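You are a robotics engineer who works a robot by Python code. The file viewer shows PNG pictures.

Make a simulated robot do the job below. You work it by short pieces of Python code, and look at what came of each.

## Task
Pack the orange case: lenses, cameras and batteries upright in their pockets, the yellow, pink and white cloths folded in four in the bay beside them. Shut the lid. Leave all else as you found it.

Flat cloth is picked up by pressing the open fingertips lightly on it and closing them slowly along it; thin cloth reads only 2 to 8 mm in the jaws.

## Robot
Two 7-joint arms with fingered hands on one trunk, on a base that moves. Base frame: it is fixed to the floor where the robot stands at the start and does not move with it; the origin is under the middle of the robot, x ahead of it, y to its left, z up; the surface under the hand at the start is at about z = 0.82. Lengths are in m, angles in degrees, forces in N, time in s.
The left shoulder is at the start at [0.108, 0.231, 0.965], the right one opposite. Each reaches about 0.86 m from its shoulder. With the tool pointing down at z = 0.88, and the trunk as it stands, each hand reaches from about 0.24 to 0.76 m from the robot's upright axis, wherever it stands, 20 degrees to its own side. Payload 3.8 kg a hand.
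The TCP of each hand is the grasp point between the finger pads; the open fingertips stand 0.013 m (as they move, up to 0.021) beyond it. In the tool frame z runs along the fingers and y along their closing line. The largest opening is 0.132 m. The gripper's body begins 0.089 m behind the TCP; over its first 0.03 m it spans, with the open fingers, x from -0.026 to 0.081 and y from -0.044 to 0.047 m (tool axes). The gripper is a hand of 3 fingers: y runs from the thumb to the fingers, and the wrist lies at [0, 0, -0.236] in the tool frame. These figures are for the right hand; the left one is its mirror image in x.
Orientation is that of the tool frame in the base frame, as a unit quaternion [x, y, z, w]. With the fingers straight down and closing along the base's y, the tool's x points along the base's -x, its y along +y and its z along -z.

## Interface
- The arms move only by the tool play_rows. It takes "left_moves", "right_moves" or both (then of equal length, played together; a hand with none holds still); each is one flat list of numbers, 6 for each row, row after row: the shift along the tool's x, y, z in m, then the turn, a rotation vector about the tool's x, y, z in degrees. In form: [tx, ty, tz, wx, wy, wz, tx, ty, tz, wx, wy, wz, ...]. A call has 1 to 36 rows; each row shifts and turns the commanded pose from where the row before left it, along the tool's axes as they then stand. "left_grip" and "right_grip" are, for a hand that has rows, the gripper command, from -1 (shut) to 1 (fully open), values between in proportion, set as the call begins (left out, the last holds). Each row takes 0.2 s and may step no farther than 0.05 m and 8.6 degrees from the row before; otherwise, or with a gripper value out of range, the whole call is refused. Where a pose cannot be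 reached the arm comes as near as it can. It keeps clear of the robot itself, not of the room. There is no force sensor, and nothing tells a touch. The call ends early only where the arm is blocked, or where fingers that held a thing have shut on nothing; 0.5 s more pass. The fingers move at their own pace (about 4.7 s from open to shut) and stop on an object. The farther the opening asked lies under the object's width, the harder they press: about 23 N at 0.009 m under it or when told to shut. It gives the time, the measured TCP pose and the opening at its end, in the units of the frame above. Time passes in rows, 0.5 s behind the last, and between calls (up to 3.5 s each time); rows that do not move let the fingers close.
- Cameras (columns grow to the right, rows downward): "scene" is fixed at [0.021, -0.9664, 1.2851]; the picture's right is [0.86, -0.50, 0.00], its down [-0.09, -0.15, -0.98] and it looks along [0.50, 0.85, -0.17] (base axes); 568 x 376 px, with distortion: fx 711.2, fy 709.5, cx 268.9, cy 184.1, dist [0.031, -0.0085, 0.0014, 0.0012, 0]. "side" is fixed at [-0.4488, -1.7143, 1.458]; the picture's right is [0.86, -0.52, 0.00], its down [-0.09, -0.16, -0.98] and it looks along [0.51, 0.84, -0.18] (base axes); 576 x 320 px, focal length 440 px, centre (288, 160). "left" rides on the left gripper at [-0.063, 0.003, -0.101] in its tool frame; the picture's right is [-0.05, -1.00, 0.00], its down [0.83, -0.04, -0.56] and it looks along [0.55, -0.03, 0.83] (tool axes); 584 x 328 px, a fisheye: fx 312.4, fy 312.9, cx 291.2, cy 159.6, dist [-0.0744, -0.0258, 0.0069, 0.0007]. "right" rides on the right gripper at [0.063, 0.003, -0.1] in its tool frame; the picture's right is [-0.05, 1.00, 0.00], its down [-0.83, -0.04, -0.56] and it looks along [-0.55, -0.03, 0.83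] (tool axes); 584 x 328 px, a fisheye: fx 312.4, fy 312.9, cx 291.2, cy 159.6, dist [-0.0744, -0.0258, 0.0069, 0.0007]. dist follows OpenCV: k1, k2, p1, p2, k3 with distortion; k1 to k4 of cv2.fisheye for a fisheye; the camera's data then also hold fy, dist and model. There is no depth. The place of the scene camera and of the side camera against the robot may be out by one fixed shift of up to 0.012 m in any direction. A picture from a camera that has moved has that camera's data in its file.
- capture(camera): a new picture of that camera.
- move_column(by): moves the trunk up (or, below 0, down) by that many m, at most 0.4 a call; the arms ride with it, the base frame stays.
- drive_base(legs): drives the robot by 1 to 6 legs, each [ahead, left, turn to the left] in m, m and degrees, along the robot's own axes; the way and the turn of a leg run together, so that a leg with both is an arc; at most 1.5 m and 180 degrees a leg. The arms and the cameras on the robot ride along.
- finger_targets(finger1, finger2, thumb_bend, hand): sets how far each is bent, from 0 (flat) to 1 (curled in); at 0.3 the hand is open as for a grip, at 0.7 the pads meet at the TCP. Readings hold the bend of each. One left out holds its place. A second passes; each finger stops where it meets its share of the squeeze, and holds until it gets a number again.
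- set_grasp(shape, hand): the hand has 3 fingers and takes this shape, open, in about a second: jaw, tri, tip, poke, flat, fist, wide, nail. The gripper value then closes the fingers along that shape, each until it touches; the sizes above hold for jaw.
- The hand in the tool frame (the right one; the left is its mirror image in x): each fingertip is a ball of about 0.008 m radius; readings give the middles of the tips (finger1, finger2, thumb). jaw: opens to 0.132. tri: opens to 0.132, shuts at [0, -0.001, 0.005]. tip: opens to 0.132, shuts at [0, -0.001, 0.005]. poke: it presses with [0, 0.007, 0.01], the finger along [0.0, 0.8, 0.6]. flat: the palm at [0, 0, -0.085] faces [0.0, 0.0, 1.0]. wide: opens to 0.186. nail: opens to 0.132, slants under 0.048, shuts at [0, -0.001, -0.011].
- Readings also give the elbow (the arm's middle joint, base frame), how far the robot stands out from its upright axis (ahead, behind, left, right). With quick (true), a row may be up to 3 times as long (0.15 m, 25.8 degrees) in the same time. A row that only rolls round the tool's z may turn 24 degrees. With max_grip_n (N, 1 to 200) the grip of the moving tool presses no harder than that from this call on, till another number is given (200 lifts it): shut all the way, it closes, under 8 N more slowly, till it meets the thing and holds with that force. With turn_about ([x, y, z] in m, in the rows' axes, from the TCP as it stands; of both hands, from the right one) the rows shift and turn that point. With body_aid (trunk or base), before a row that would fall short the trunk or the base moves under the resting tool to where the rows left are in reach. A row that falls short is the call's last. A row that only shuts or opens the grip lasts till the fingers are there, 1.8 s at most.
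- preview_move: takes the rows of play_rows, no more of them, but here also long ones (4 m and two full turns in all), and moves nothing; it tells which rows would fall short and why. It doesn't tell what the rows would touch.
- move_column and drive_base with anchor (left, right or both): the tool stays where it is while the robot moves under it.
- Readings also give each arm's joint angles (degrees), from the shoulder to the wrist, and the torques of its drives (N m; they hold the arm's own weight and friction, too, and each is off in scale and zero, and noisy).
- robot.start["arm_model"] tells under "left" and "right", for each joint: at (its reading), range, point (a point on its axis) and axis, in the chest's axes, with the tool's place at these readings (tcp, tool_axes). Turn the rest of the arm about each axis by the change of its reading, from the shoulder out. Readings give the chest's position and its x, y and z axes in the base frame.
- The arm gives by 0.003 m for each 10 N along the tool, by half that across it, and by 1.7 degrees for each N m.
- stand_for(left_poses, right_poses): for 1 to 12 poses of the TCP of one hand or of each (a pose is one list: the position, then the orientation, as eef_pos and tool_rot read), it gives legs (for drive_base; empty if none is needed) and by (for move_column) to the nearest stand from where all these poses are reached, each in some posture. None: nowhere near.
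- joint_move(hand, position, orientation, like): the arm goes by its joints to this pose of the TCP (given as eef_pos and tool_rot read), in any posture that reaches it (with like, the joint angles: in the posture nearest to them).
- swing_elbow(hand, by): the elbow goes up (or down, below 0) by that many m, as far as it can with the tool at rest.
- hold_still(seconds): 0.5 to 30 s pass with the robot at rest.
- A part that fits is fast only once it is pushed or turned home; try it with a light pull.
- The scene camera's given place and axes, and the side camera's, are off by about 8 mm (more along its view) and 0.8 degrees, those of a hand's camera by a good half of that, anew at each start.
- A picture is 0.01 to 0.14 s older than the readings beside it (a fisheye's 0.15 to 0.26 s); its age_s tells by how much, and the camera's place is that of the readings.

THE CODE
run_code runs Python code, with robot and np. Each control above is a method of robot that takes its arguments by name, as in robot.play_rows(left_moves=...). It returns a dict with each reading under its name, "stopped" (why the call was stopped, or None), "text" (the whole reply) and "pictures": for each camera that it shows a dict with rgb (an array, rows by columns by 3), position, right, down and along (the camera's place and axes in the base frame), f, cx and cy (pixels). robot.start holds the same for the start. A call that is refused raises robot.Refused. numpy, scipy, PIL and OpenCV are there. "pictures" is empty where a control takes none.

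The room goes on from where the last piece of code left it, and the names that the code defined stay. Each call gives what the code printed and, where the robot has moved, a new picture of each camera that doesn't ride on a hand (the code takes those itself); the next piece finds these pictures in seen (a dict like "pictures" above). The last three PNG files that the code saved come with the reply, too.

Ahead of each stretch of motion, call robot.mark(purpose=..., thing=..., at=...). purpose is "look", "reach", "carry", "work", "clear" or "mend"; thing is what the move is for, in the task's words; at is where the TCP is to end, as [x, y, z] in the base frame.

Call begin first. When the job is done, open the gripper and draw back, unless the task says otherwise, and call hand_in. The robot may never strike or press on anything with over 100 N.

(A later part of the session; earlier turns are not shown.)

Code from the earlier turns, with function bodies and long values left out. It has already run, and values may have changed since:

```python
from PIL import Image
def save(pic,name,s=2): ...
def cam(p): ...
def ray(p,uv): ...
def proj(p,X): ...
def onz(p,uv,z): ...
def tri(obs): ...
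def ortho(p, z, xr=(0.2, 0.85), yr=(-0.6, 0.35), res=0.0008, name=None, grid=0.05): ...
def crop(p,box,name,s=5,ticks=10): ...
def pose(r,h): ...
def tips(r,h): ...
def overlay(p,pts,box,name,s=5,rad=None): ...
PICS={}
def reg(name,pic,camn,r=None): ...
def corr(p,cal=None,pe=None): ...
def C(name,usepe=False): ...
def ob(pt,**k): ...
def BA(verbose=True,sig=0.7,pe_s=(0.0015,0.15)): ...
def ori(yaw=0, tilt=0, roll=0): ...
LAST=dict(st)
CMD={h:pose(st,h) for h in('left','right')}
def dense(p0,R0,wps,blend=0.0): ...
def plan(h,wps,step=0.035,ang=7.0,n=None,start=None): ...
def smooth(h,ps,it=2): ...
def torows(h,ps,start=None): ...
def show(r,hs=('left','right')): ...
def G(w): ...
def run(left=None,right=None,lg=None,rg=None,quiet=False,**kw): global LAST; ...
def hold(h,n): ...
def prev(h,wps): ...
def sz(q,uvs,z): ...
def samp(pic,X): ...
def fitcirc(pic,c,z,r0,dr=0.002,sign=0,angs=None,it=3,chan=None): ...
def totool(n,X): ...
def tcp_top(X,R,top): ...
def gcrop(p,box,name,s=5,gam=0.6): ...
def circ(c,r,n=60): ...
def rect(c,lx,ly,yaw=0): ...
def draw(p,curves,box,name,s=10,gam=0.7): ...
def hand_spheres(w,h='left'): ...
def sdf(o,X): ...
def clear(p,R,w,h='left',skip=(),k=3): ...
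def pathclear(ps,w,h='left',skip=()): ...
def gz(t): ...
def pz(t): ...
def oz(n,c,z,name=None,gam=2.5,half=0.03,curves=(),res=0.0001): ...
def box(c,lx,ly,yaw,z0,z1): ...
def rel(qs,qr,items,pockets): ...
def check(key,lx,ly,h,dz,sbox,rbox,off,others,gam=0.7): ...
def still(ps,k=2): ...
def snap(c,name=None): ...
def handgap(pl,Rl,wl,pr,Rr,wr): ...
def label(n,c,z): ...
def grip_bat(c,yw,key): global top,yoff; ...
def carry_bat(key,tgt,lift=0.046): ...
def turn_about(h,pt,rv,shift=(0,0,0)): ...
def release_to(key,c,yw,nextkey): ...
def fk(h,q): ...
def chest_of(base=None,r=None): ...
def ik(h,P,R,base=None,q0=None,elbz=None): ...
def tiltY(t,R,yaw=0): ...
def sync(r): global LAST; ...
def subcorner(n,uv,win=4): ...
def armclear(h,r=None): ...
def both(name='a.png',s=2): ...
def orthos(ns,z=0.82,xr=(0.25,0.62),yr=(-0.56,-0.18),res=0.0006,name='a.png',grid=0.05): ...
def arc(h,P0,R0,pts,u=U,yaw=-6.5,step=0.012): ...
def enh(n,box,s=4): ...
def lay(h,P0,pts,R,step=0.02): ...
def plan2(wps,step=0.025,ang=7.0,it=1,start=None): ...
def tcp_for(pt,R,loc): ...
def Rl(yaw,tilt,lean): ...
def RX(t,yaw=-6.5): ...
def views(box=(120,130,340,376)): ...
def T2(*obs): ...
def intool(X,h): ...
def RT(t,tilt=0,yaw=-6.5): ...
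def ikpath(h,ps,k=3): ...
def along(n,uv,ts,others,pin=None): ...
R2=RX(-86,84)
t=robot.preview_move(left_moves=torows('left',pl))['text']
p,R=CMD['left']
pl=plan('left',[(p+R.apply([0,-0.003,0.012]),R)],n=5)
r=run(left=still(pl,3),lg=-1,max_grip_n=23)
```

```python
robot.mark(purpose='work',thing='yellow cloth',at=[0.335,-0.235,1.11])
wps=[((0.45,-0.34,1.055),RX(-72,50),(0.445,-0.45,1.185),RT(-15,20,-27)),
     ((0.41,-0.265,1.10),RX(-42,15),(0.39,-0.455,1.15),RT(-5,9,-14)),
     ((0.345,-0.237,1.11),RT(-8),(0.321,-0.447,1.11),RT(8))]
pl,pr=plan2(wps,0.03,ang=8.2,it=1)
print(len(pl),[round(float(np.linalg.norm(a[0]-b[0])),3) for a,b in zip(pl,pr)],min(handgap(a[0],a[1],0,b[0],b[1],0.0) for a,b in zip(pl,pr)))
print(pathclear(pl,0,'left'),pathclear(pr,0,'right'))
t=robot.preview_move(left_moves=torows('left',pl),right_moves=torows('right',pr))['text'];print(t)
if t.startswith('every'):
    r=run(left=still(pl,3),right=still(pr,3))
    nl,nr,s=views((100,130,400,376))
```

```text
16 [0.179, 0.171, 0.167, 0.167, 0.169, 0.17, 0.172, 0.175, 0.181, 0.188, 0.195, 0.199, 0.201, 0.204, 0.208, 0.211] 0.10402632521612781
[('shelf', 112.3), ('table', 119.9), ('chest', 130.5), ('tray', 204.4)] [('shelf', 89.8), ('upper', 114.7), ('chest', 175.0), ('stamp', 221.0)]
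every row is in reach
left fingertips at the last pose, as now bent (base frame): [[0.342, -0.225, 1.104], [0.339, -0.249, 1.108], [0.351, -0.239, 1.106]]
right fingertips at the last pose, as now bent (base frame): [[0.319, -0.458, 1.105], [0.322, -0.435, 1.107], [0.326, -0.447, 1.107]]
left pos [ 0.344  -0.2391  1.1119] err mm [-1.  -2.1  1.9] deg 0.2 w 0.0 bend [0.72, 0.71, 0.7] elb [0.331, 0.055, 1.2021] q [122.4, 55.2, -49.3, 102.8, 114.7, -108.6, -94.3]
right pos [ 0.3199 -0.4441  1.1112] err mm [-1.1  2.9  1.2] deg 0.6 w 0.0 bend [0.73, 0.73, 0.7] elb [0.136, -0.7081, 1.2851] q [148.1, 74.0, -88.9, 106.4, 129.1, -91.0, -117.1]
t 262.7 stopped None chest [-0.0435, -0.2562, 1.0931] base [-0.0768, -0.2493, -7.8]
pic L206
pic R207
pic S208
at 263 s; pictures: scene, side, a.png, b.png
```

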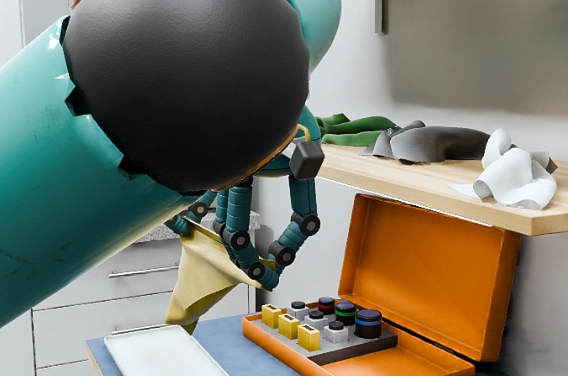

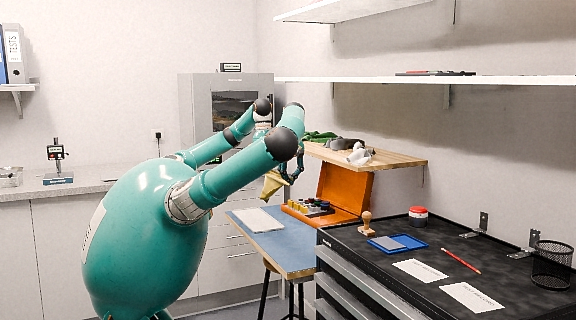

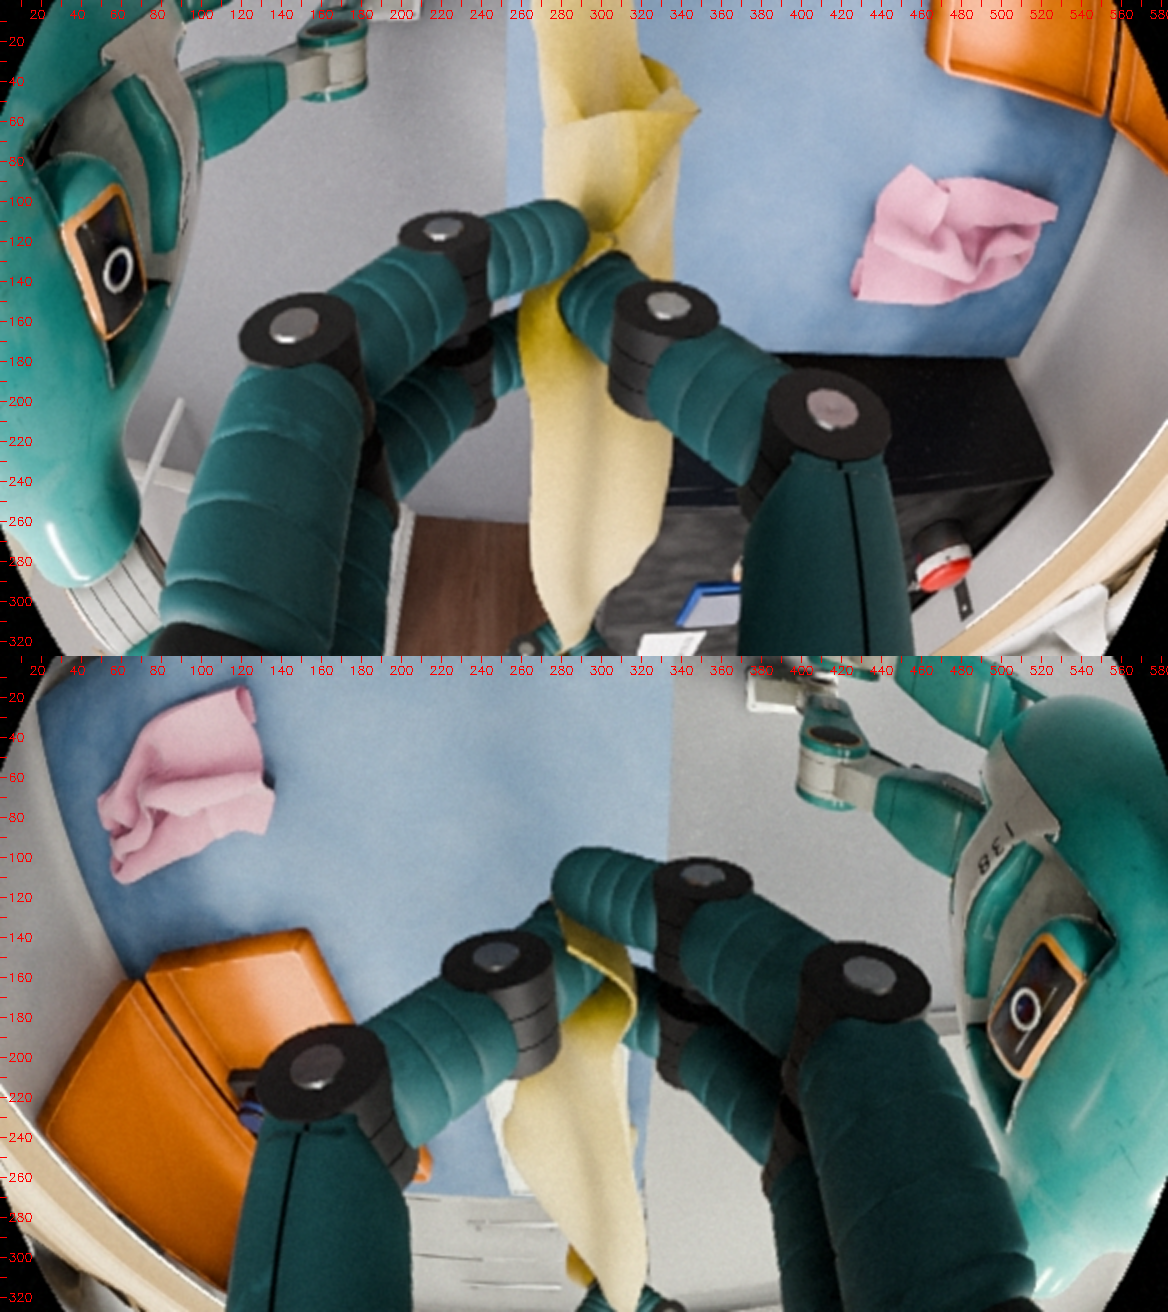

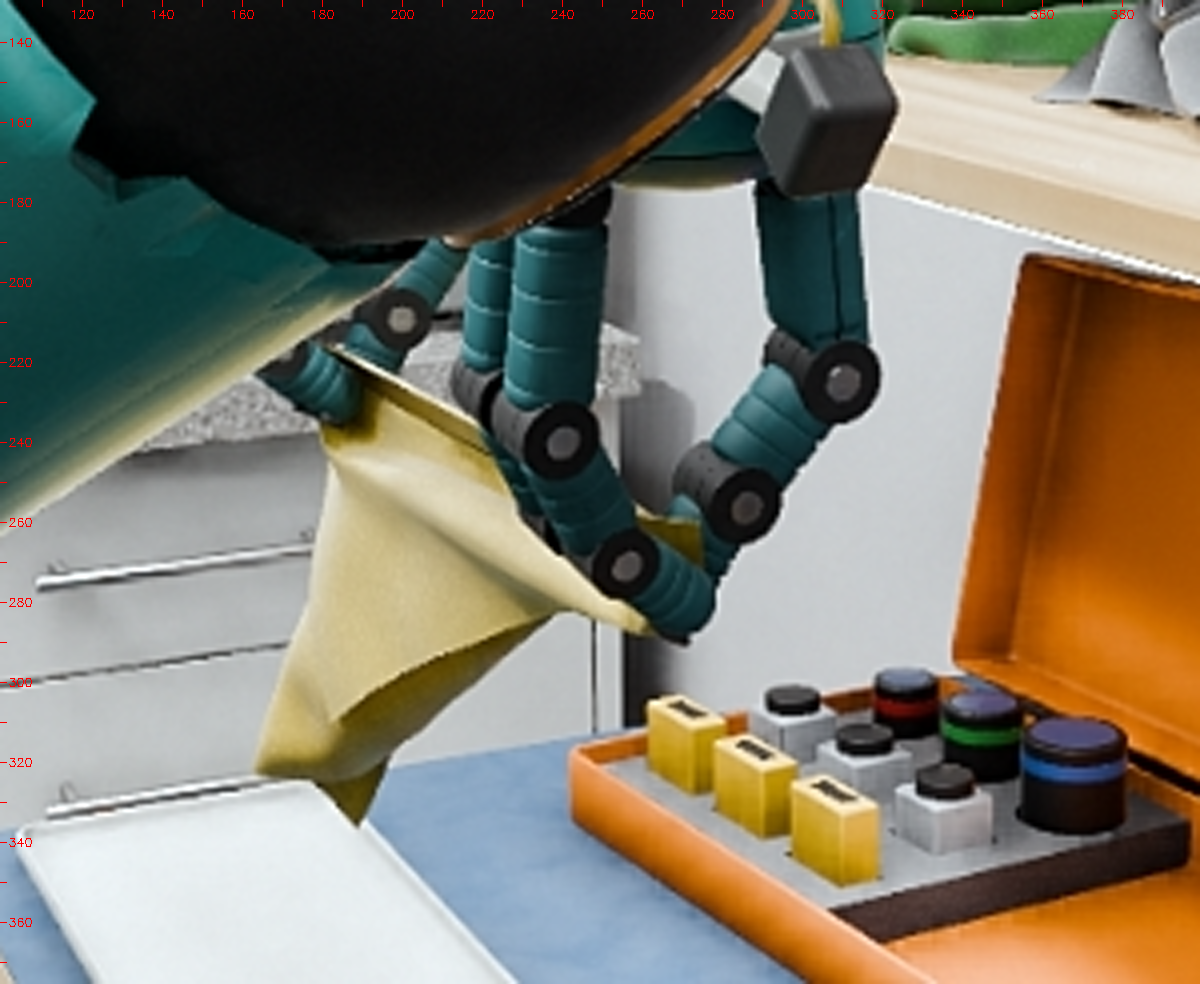

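```python
d=snap('side')
Image.fromarray(np.hstack([enh('L206',(235,20,375,220),5),enh('L203',(235,40,375,240),5)])).save('a.png')
Image.fromarray(np.hstack([enh('S208',(150,200,290,345),6)[:840],crop(PICS[d],(250,145,320,215),None,12)])).save('b.png')
print(LAST['left_fingertips'],LAST['right_fingertips'],LAST['left_joint torques'])
```

```text
pic D209
[[-0.0117, 0.003, 0.0052], [0.0115, 0.0048, 0.0064], [0.0004, -0.0066, 0.004]] [[0.0127, 0.0002, 0.0051], [-0.0119, 0.0004, 0.0053], [0.0005, -0.005, 0.0038]] [18.03, 6.39, 5.14, -2.19, 0.11, -2.24, -0.03]
at 264 s; pictures: a.png, b.png
```

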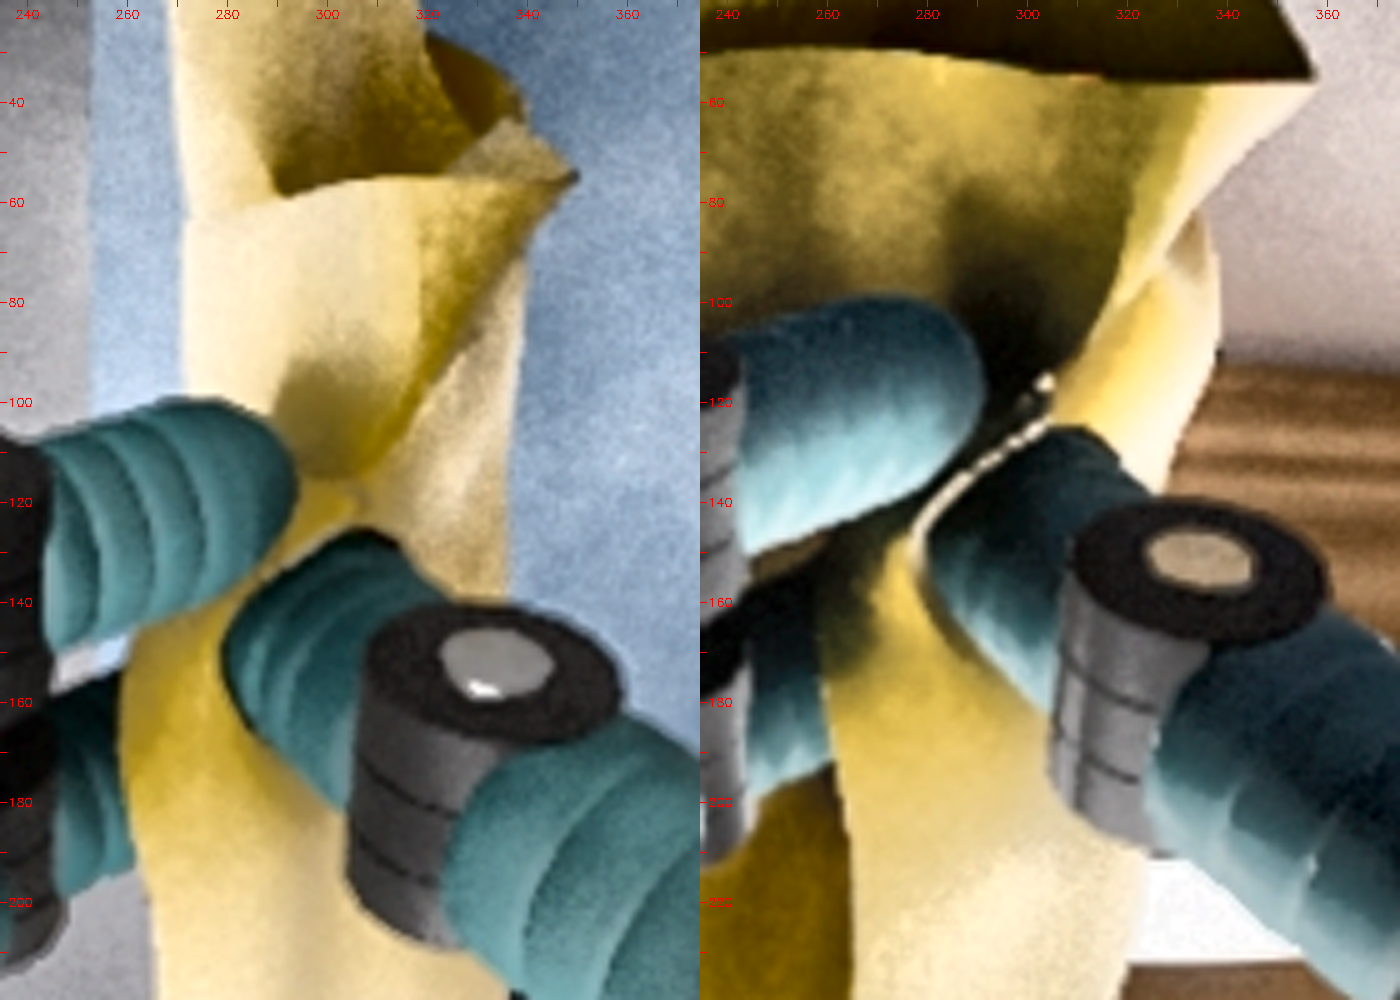

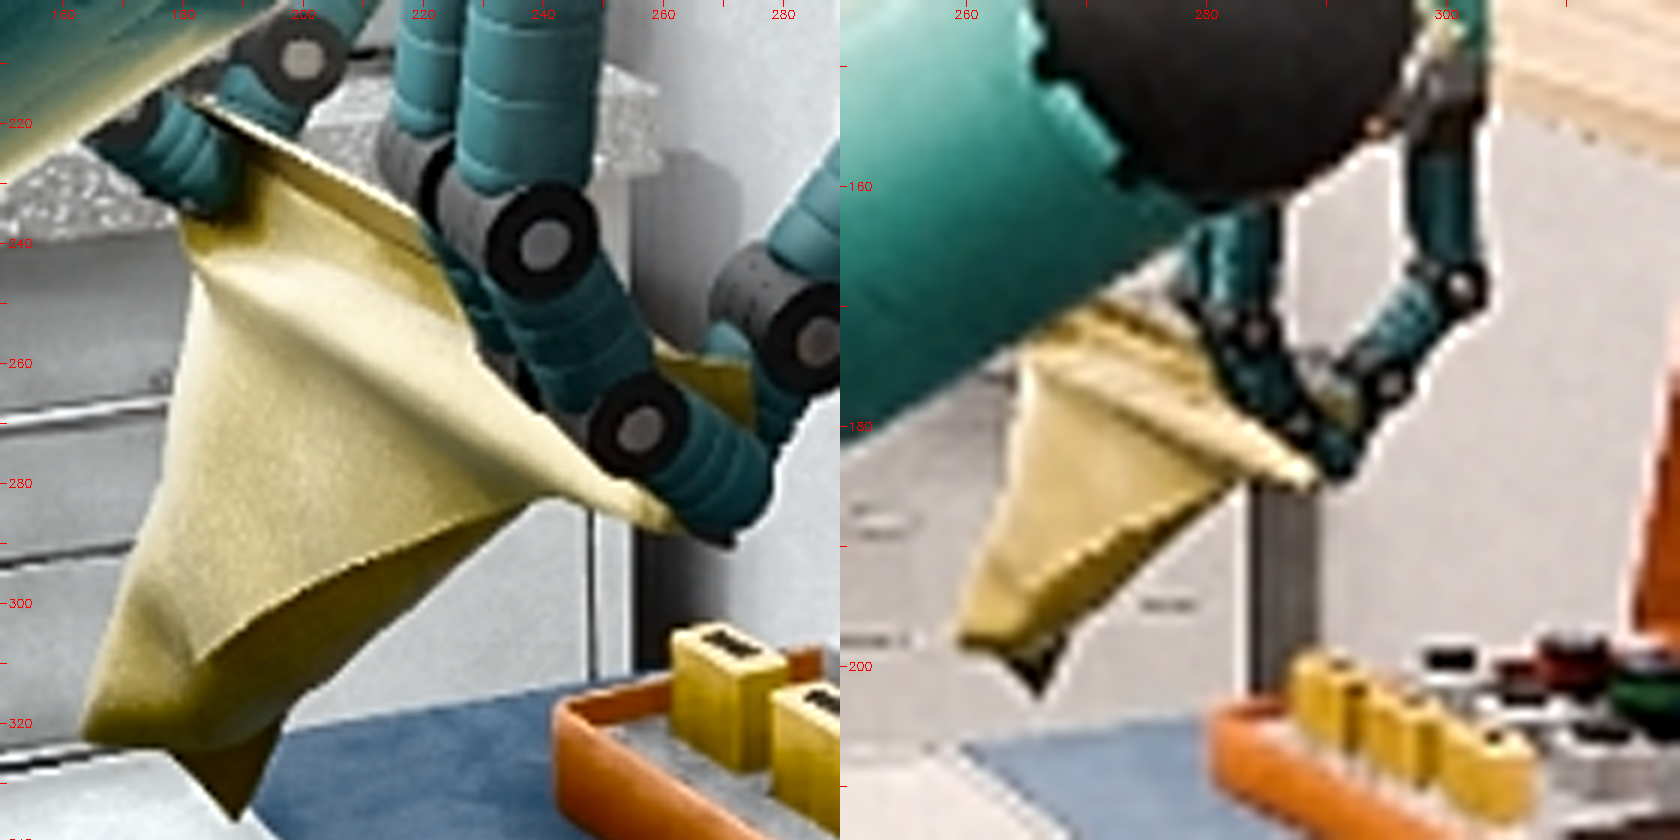

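```python
robot.mark(purpose='mend',thing='yellow cloth',at=[0.415,-0.39,1.008])
wps=[((0.39,-0.29,1.08),RX(-42,12),(0.385,-0.445,1.155),RT(-8,10,-12)),
     ((0.415,-0.39,1.008),RX(-82,34),(0.435,-0.425,1.195),RT(-24,24,-20))]
pl,pr=plan2(wps,0.03,ang=8.2,it=1)
print(len(pl),[round(float(np.linalg.norm(a[0]-b[0])),3) for a,b in zip(pl,pr)],min(handgap(a[0],a[1],0,b[0],b[1],0.0) for a,b in zip(pl,pr)))
t=robot.preview_move(left_moves=torows('left',pl),right_moves=torows('right',pr))['text'];print(t)
if t.startswith('every'):
    r=run(left=still(pl,2),right=still(pr,2))
    nl,nr,s=views((230,130,450,376))
```

```text
11 [0.201, 0.191, 0.183, 0.177, 0.171, 0.164, 0.161, 0.162, 0.168, 0.178, 0.191] 0.11277179968824957
every row is in reach
left fingertips at the last pose, as now bent (base frame): [[0.414, -0.394, 0.996], [0.415, -0.399, 1.02], [0.423, -0.39, 1.008]]
right fingertips at the last pose, as now bent (base frame): [[0.43, -0.437, 1.196], [0.44, -0.417, 1.187], [0.44, -0.428, 1.194]]
left pos [ 0.4143 -0.3904  1.009 ] err mm [-0.7 -0.4  1. ] deg 0.1 w 0.0 bend [0.71, 0.72, 0.7] elb [0.2931, 0.082, 0.9339] q [70.9, 43.6, -45.3, 131.4, 13.3, -51.3, -38.6]
right pos [ 0.4341 -0.4238  1.1955] err mm [-0.9  1.2  0.5] deg 0.3 w 0.0 bend [0.73, 0.73, 0.7] elb [0.194, -0.528, 1.342] q [159.2, 39.4, -100.7, 72.3, 105.7, -111.5, -108.7]
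t 266.4 stopped None chest [-0.0435, -0.2561, 1.0928] base [-0.0768, -0.2493, -7.8]
pic L210
pic R211
pic S212
at 267 s; pictures: scene, side, a.png, b.png
```

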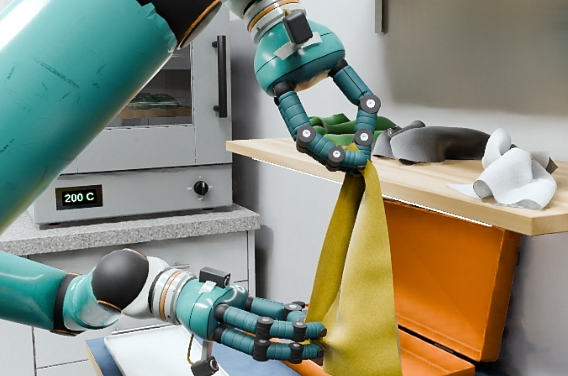

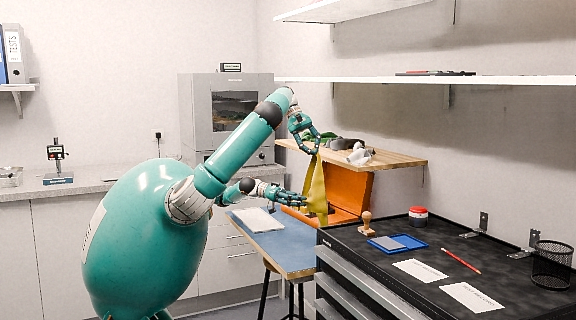

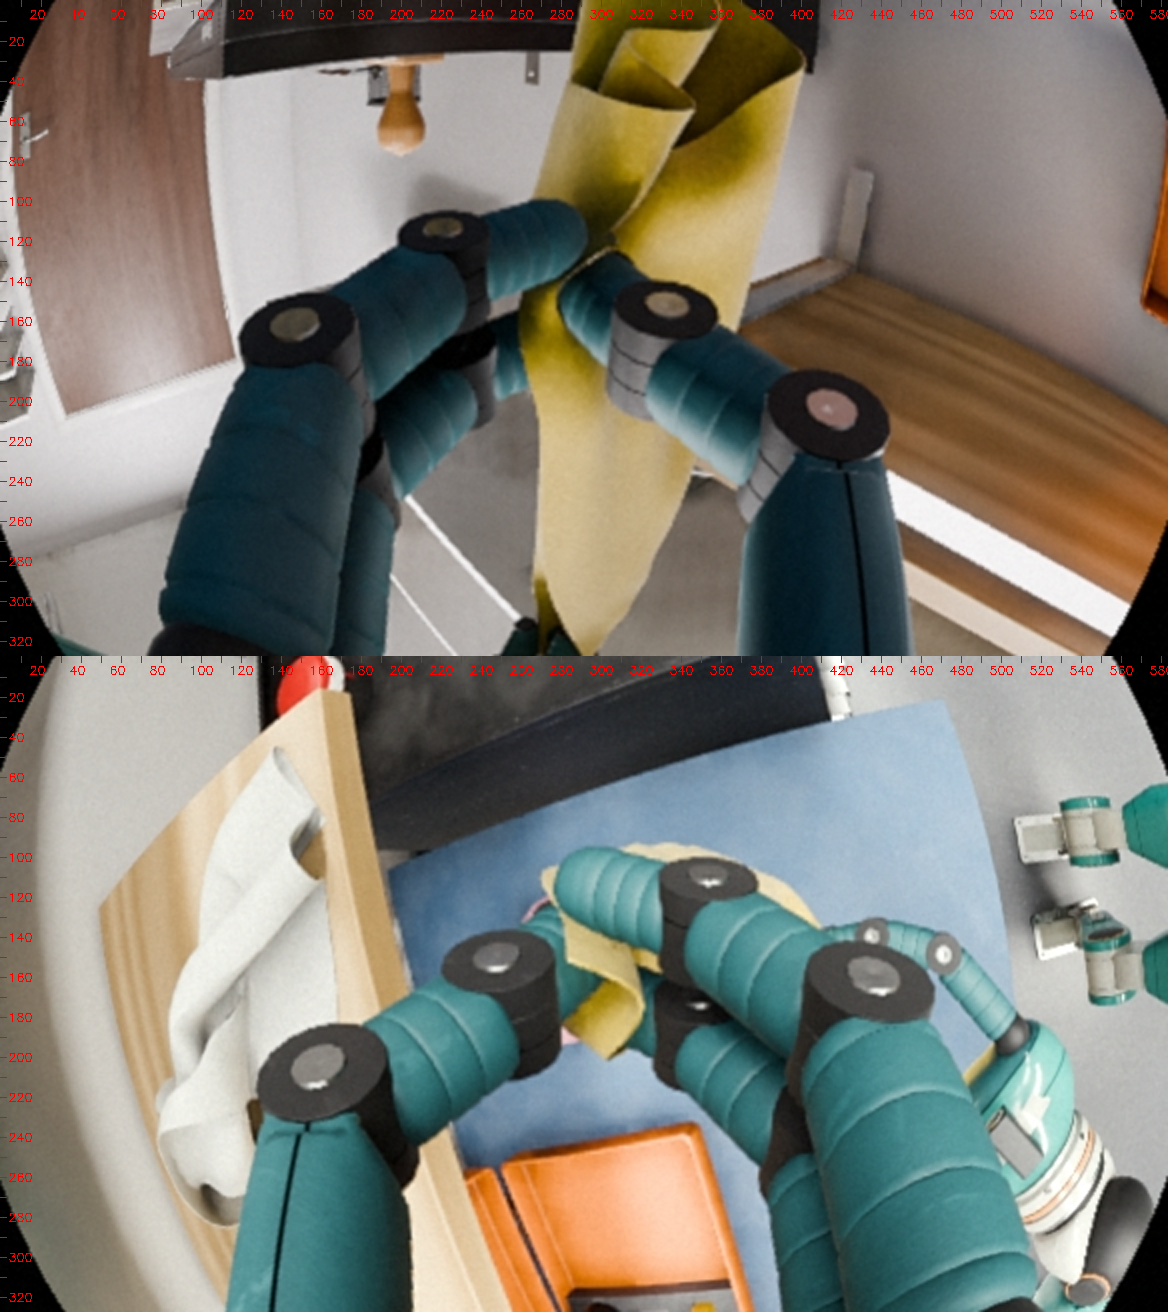

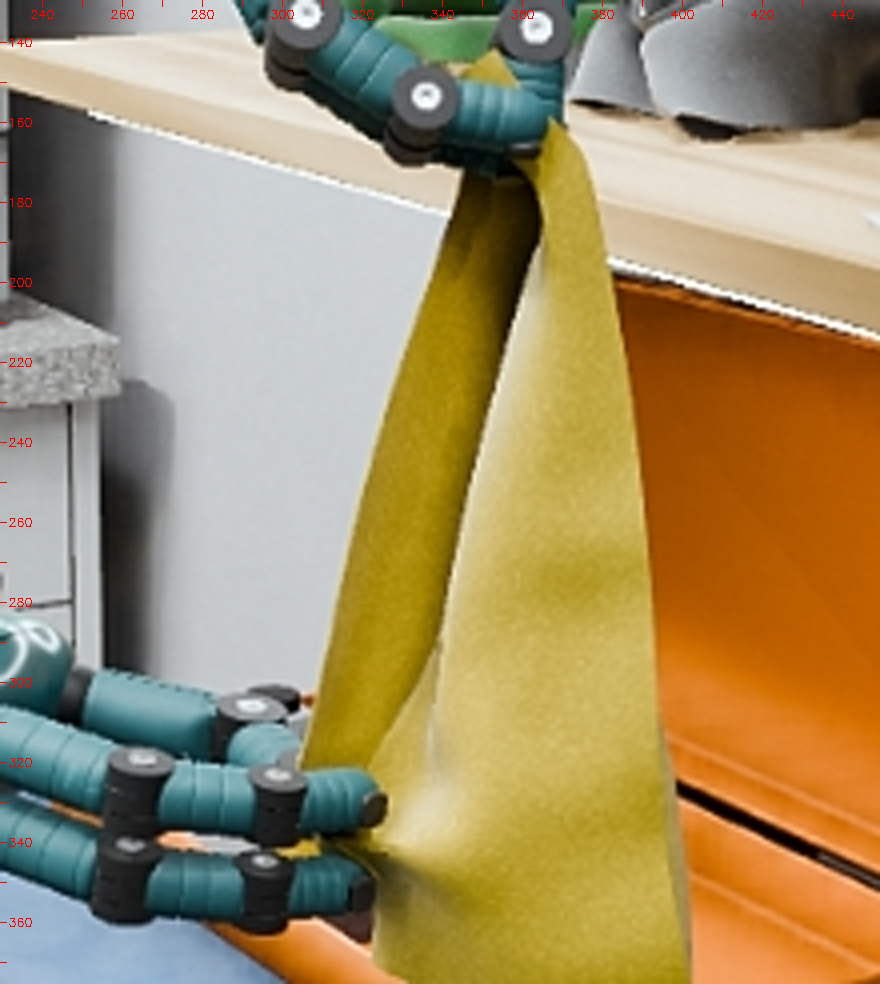

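```python
p,R=CMD['left']
pl=plan('left',[(p+R.apply([-0.002,-0.003,0.007]),R)],n=3)
r=run(left=still(pl,4),lg=G(0.012))
nl,nr,s=views((230,200,450,376))
```

```text
left pos [ 0.4204 -0.3937  1.0051] err mm [-0.8  0.1  0.1] deg 0.2 w 0.012 bend [0.66, 0.66, 0.66] elb [0.2928, 0.0799, 0.933] q [71.0, 43.3, -45.7, 129.8, 13.1, -50.0, -38.9]
t 269.2 stopped None chest [-0.0434, -0.2561, 1.0928] base [-0.0768, -0.2493, -7.8]
pic L213
pic R214
pic S215
at 270 s; pictures: scene, side, a.png, b.png
```

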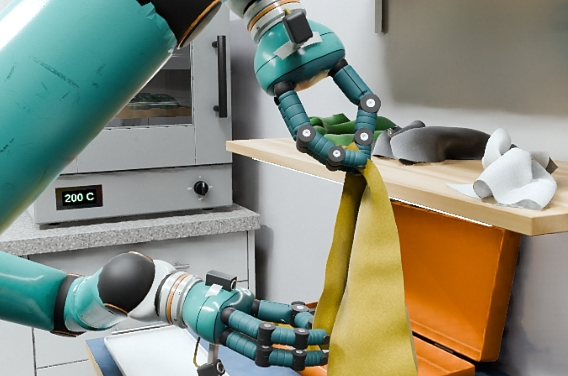

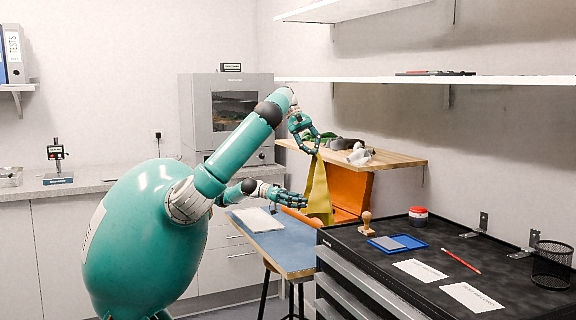

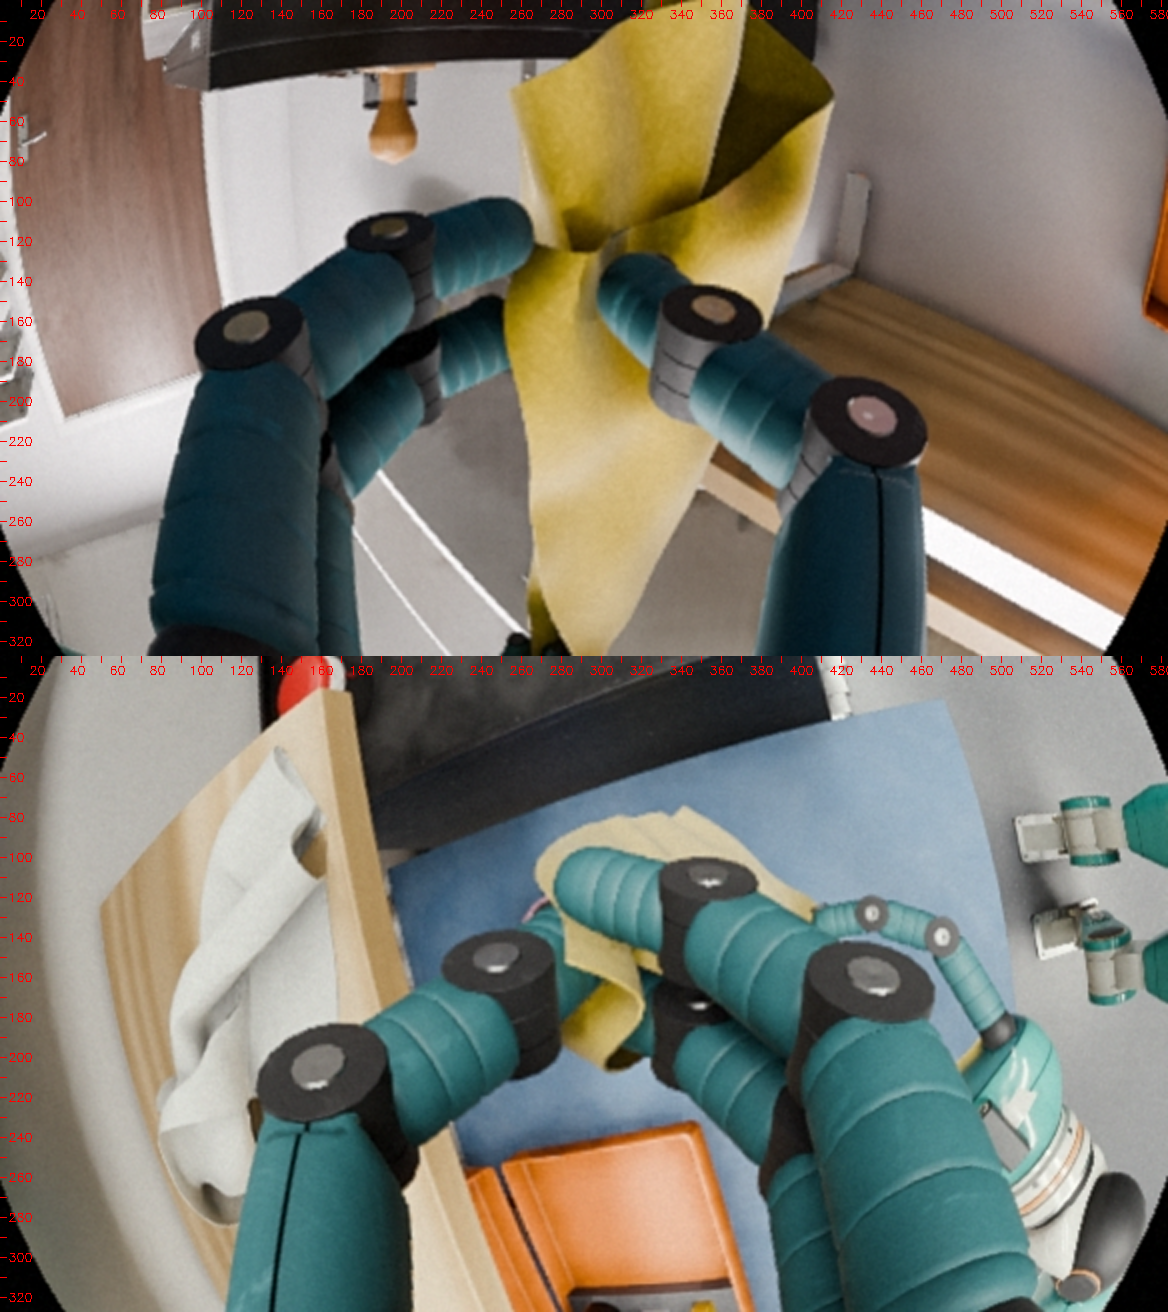

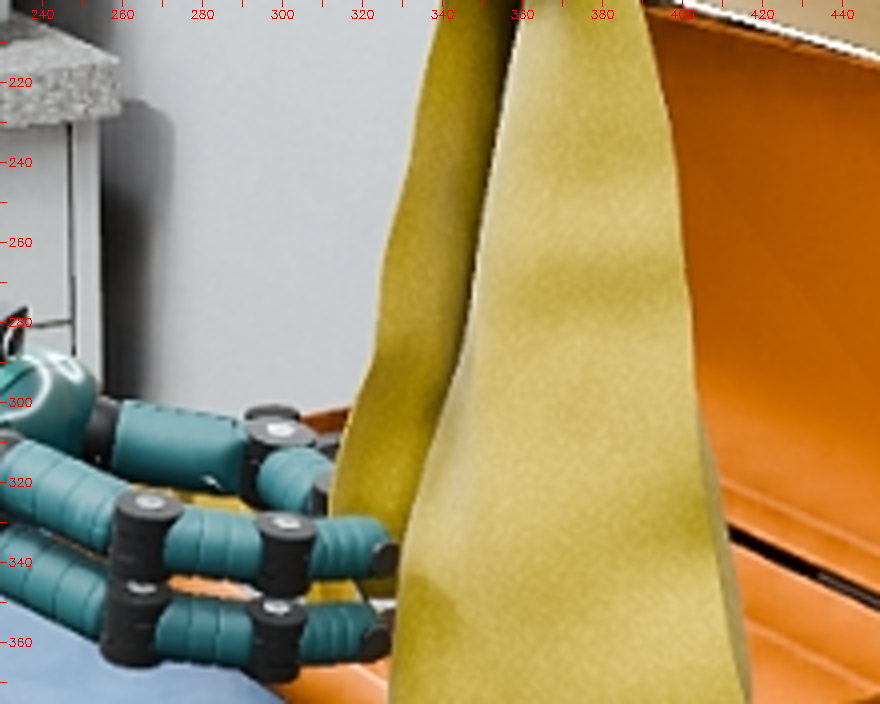

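```python
p,R=CMD['left']
pl=plan('left',[(p+R.apply([0.003,-0.002,-0.001]),R)],n=2)
r=run(left=still(pl,3),lg=-1,max_grip_n=23,quiet=True)
robot.mark(purpose='work',thing='yellow cloth',at=[0.345,-0.237,1.11])
pl,pr=plan2([((0.40,-0.31,1.065),RX(-55,16),(0.40,-0.44,1.17),RT(-12,14,-14))],0.03,ang=8.2,it=1)
r=run(left=still(pl,2),right=still(pr,2))
print(r['left_fingertips'])
nl,nr,s=views((160,130,420,376))
```

```text
left pos [ 0.4001 -0.3103  1.0656] err mm [ 0.1 -0.3  0.6] deg 0.2 w 0.0 bend [0.72, 0.71, 0.7] elb [0.2959, 0.1589, 1.1222] q [99.0, 71.3, -48.0, 124.1, 91.2, -50.5, -75.1]
right pos [ 0.3995 -0.4394  1.171 ] err mm [-0.5  0.6  1. ] deg 0.1 w 0.0 bend [0.73, 0.73, 0.7] elb [0.1741, -0.6071, 1.3339] q [157.3, 53.9, -95.6, 86.0, 114.2, -104.3, -112.2]
t 276.4 stopped None chest [-0.0428, -0.2561, 1.092] base [-0.0767, -0.2493, -7.8]
[[-0.0124, 0.0037, 0.0066], [0.0113, 0.0045, 0.0064], [-0.0001, -0.0028, 0.0027]]
pic L216
pic R217
pic S218
at 277 s; pictures: scene, side, a.png, b.png
```

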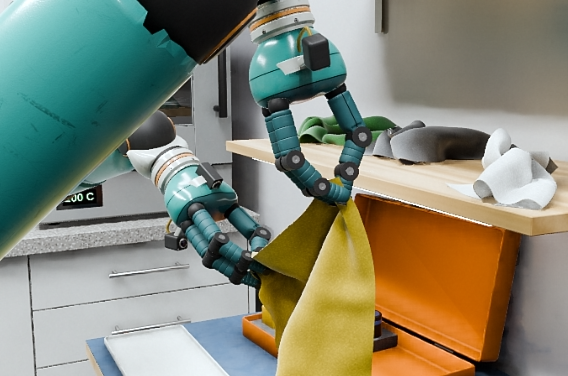

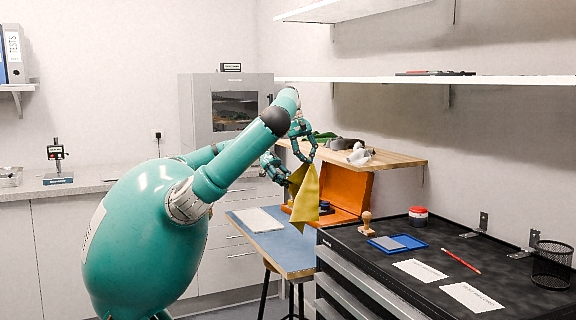

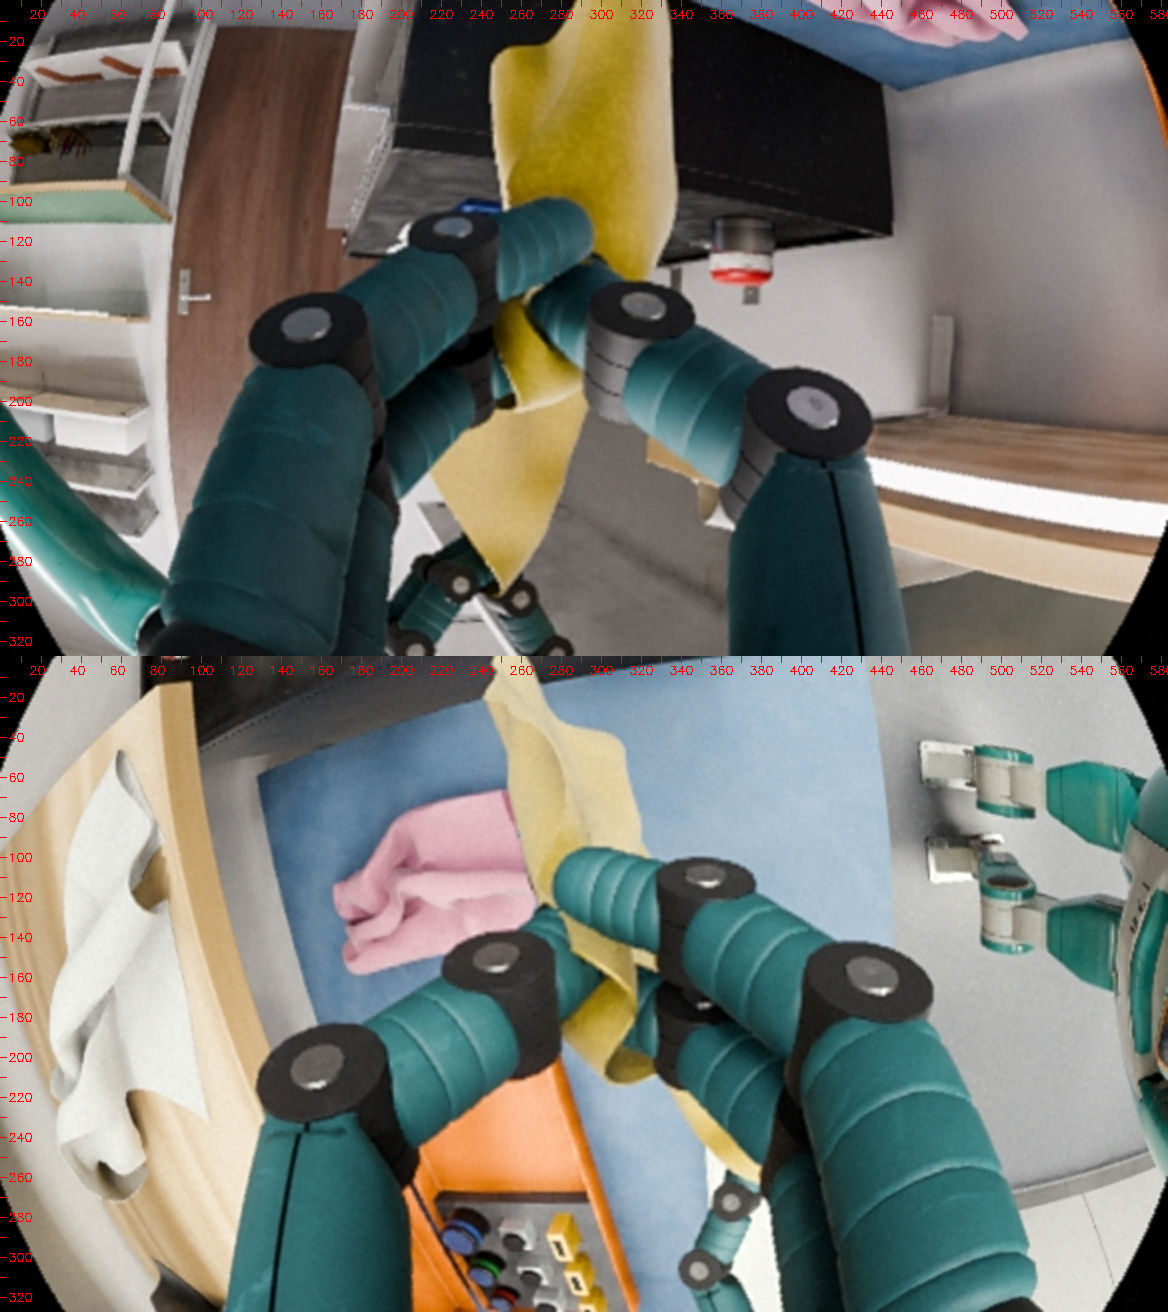

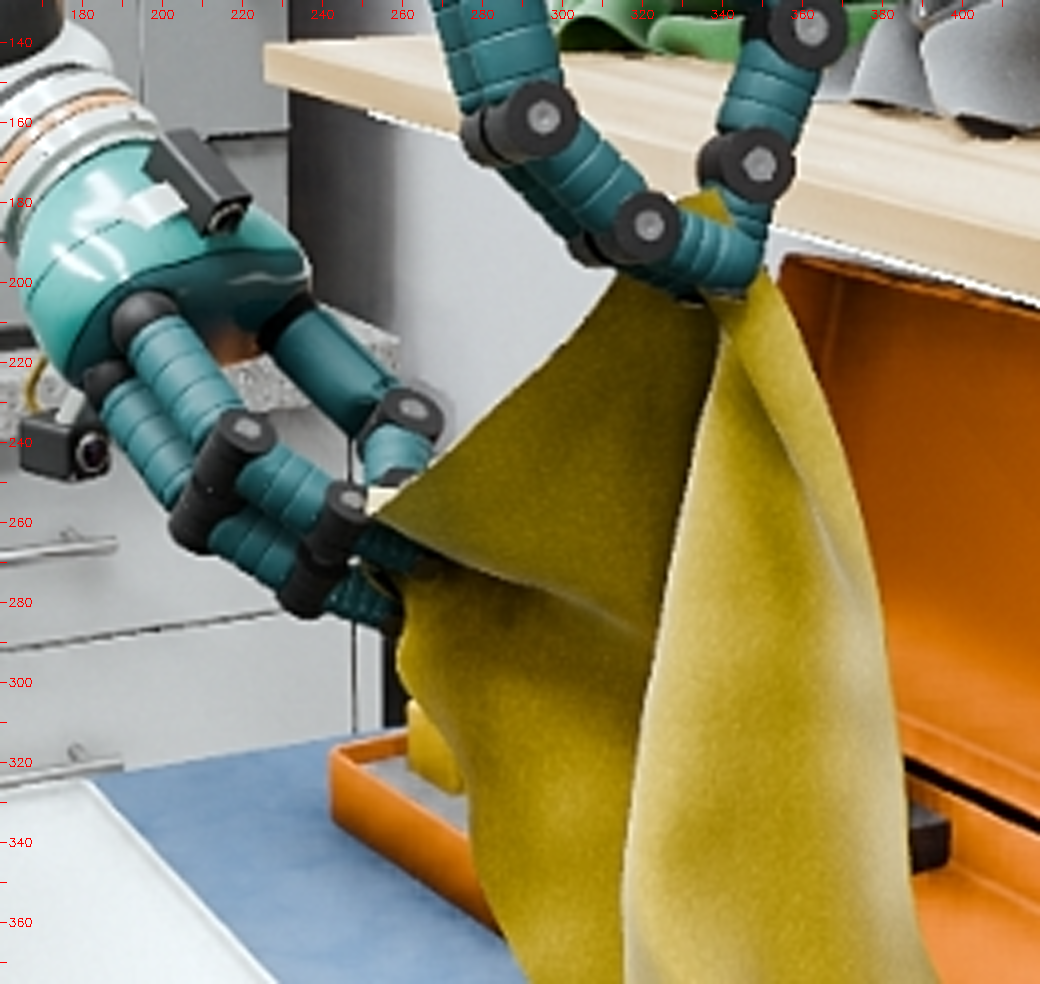

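```python
wps=[((0.385,-0.26,1.10),RX(-30,3),(0.365,-0.448,1.135),RT(-2,6,-9)),
     ((0.35,-0.238,1.11),RT(-5),(0.326,-0.446,1.11),RT(5))]
pl,pr=plan2(wps,0.03,ang=8.2,it=1)
print(len(pl),[round(float(np.linalg.norm(a[0]-b[0])),3) for a,b in zip(pl,pr)])
t=robot.preview_move(left_moves=torows('left',pl),right_moves=torows('right',pr))['text'];print(t[:200])
if t.startswith('every'):
    r=run(left=still(pl,3),right=still(pr,3))
    nl,nr,s=views((100,130,400,376))
    print(r['left_joint torques'])
```

```text
8 [0.169, 0.174, 0.182, 0.19, 0.196, 0.2, 0.204, 0.209]
every row is in reach
left fingertips at the last pose, as now bent (base frame): [[0.348, -0.226, 1.104], [0.344, -0.25, 1.106], [0.351, -0.238, 1.108]]
right fingertips at the last pose, as now bent
left pos [ 0.3489 -0.2397  1.1113] err mm [-1.1 -1.7  1.3] deg 0.3 w 0.0 bend [0.72, 0.71, 0.7] elb [0.3199, 0.0541, 1.2319] q [129.7, 56.7, -59.9, 100.9, 117.4, -105.4, -97.6]
right pos [ 0.3251 -0.444   1.1113] err mm [-0.9  2.   1.3] deg 0.3 w 0.0 bend [0.72, 0.72, 0.7] elb [0.1431, -0.697, 1.2909] q [149.0, 71.5, -90.0, 104.6, 128.0, -93.0, -116.6]
t 283.1 stopped None chest [-0.0436, -0.2563, 1.0926] base [-0.0768, -0.2493, -7.8]
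pic L219
pic R220
pic S221
[18.11, 4.9, 5.5, -2.71, 0.03, -1.33, -0.06]
at 284 s; pictures: scene, side, a.png, b.png
```

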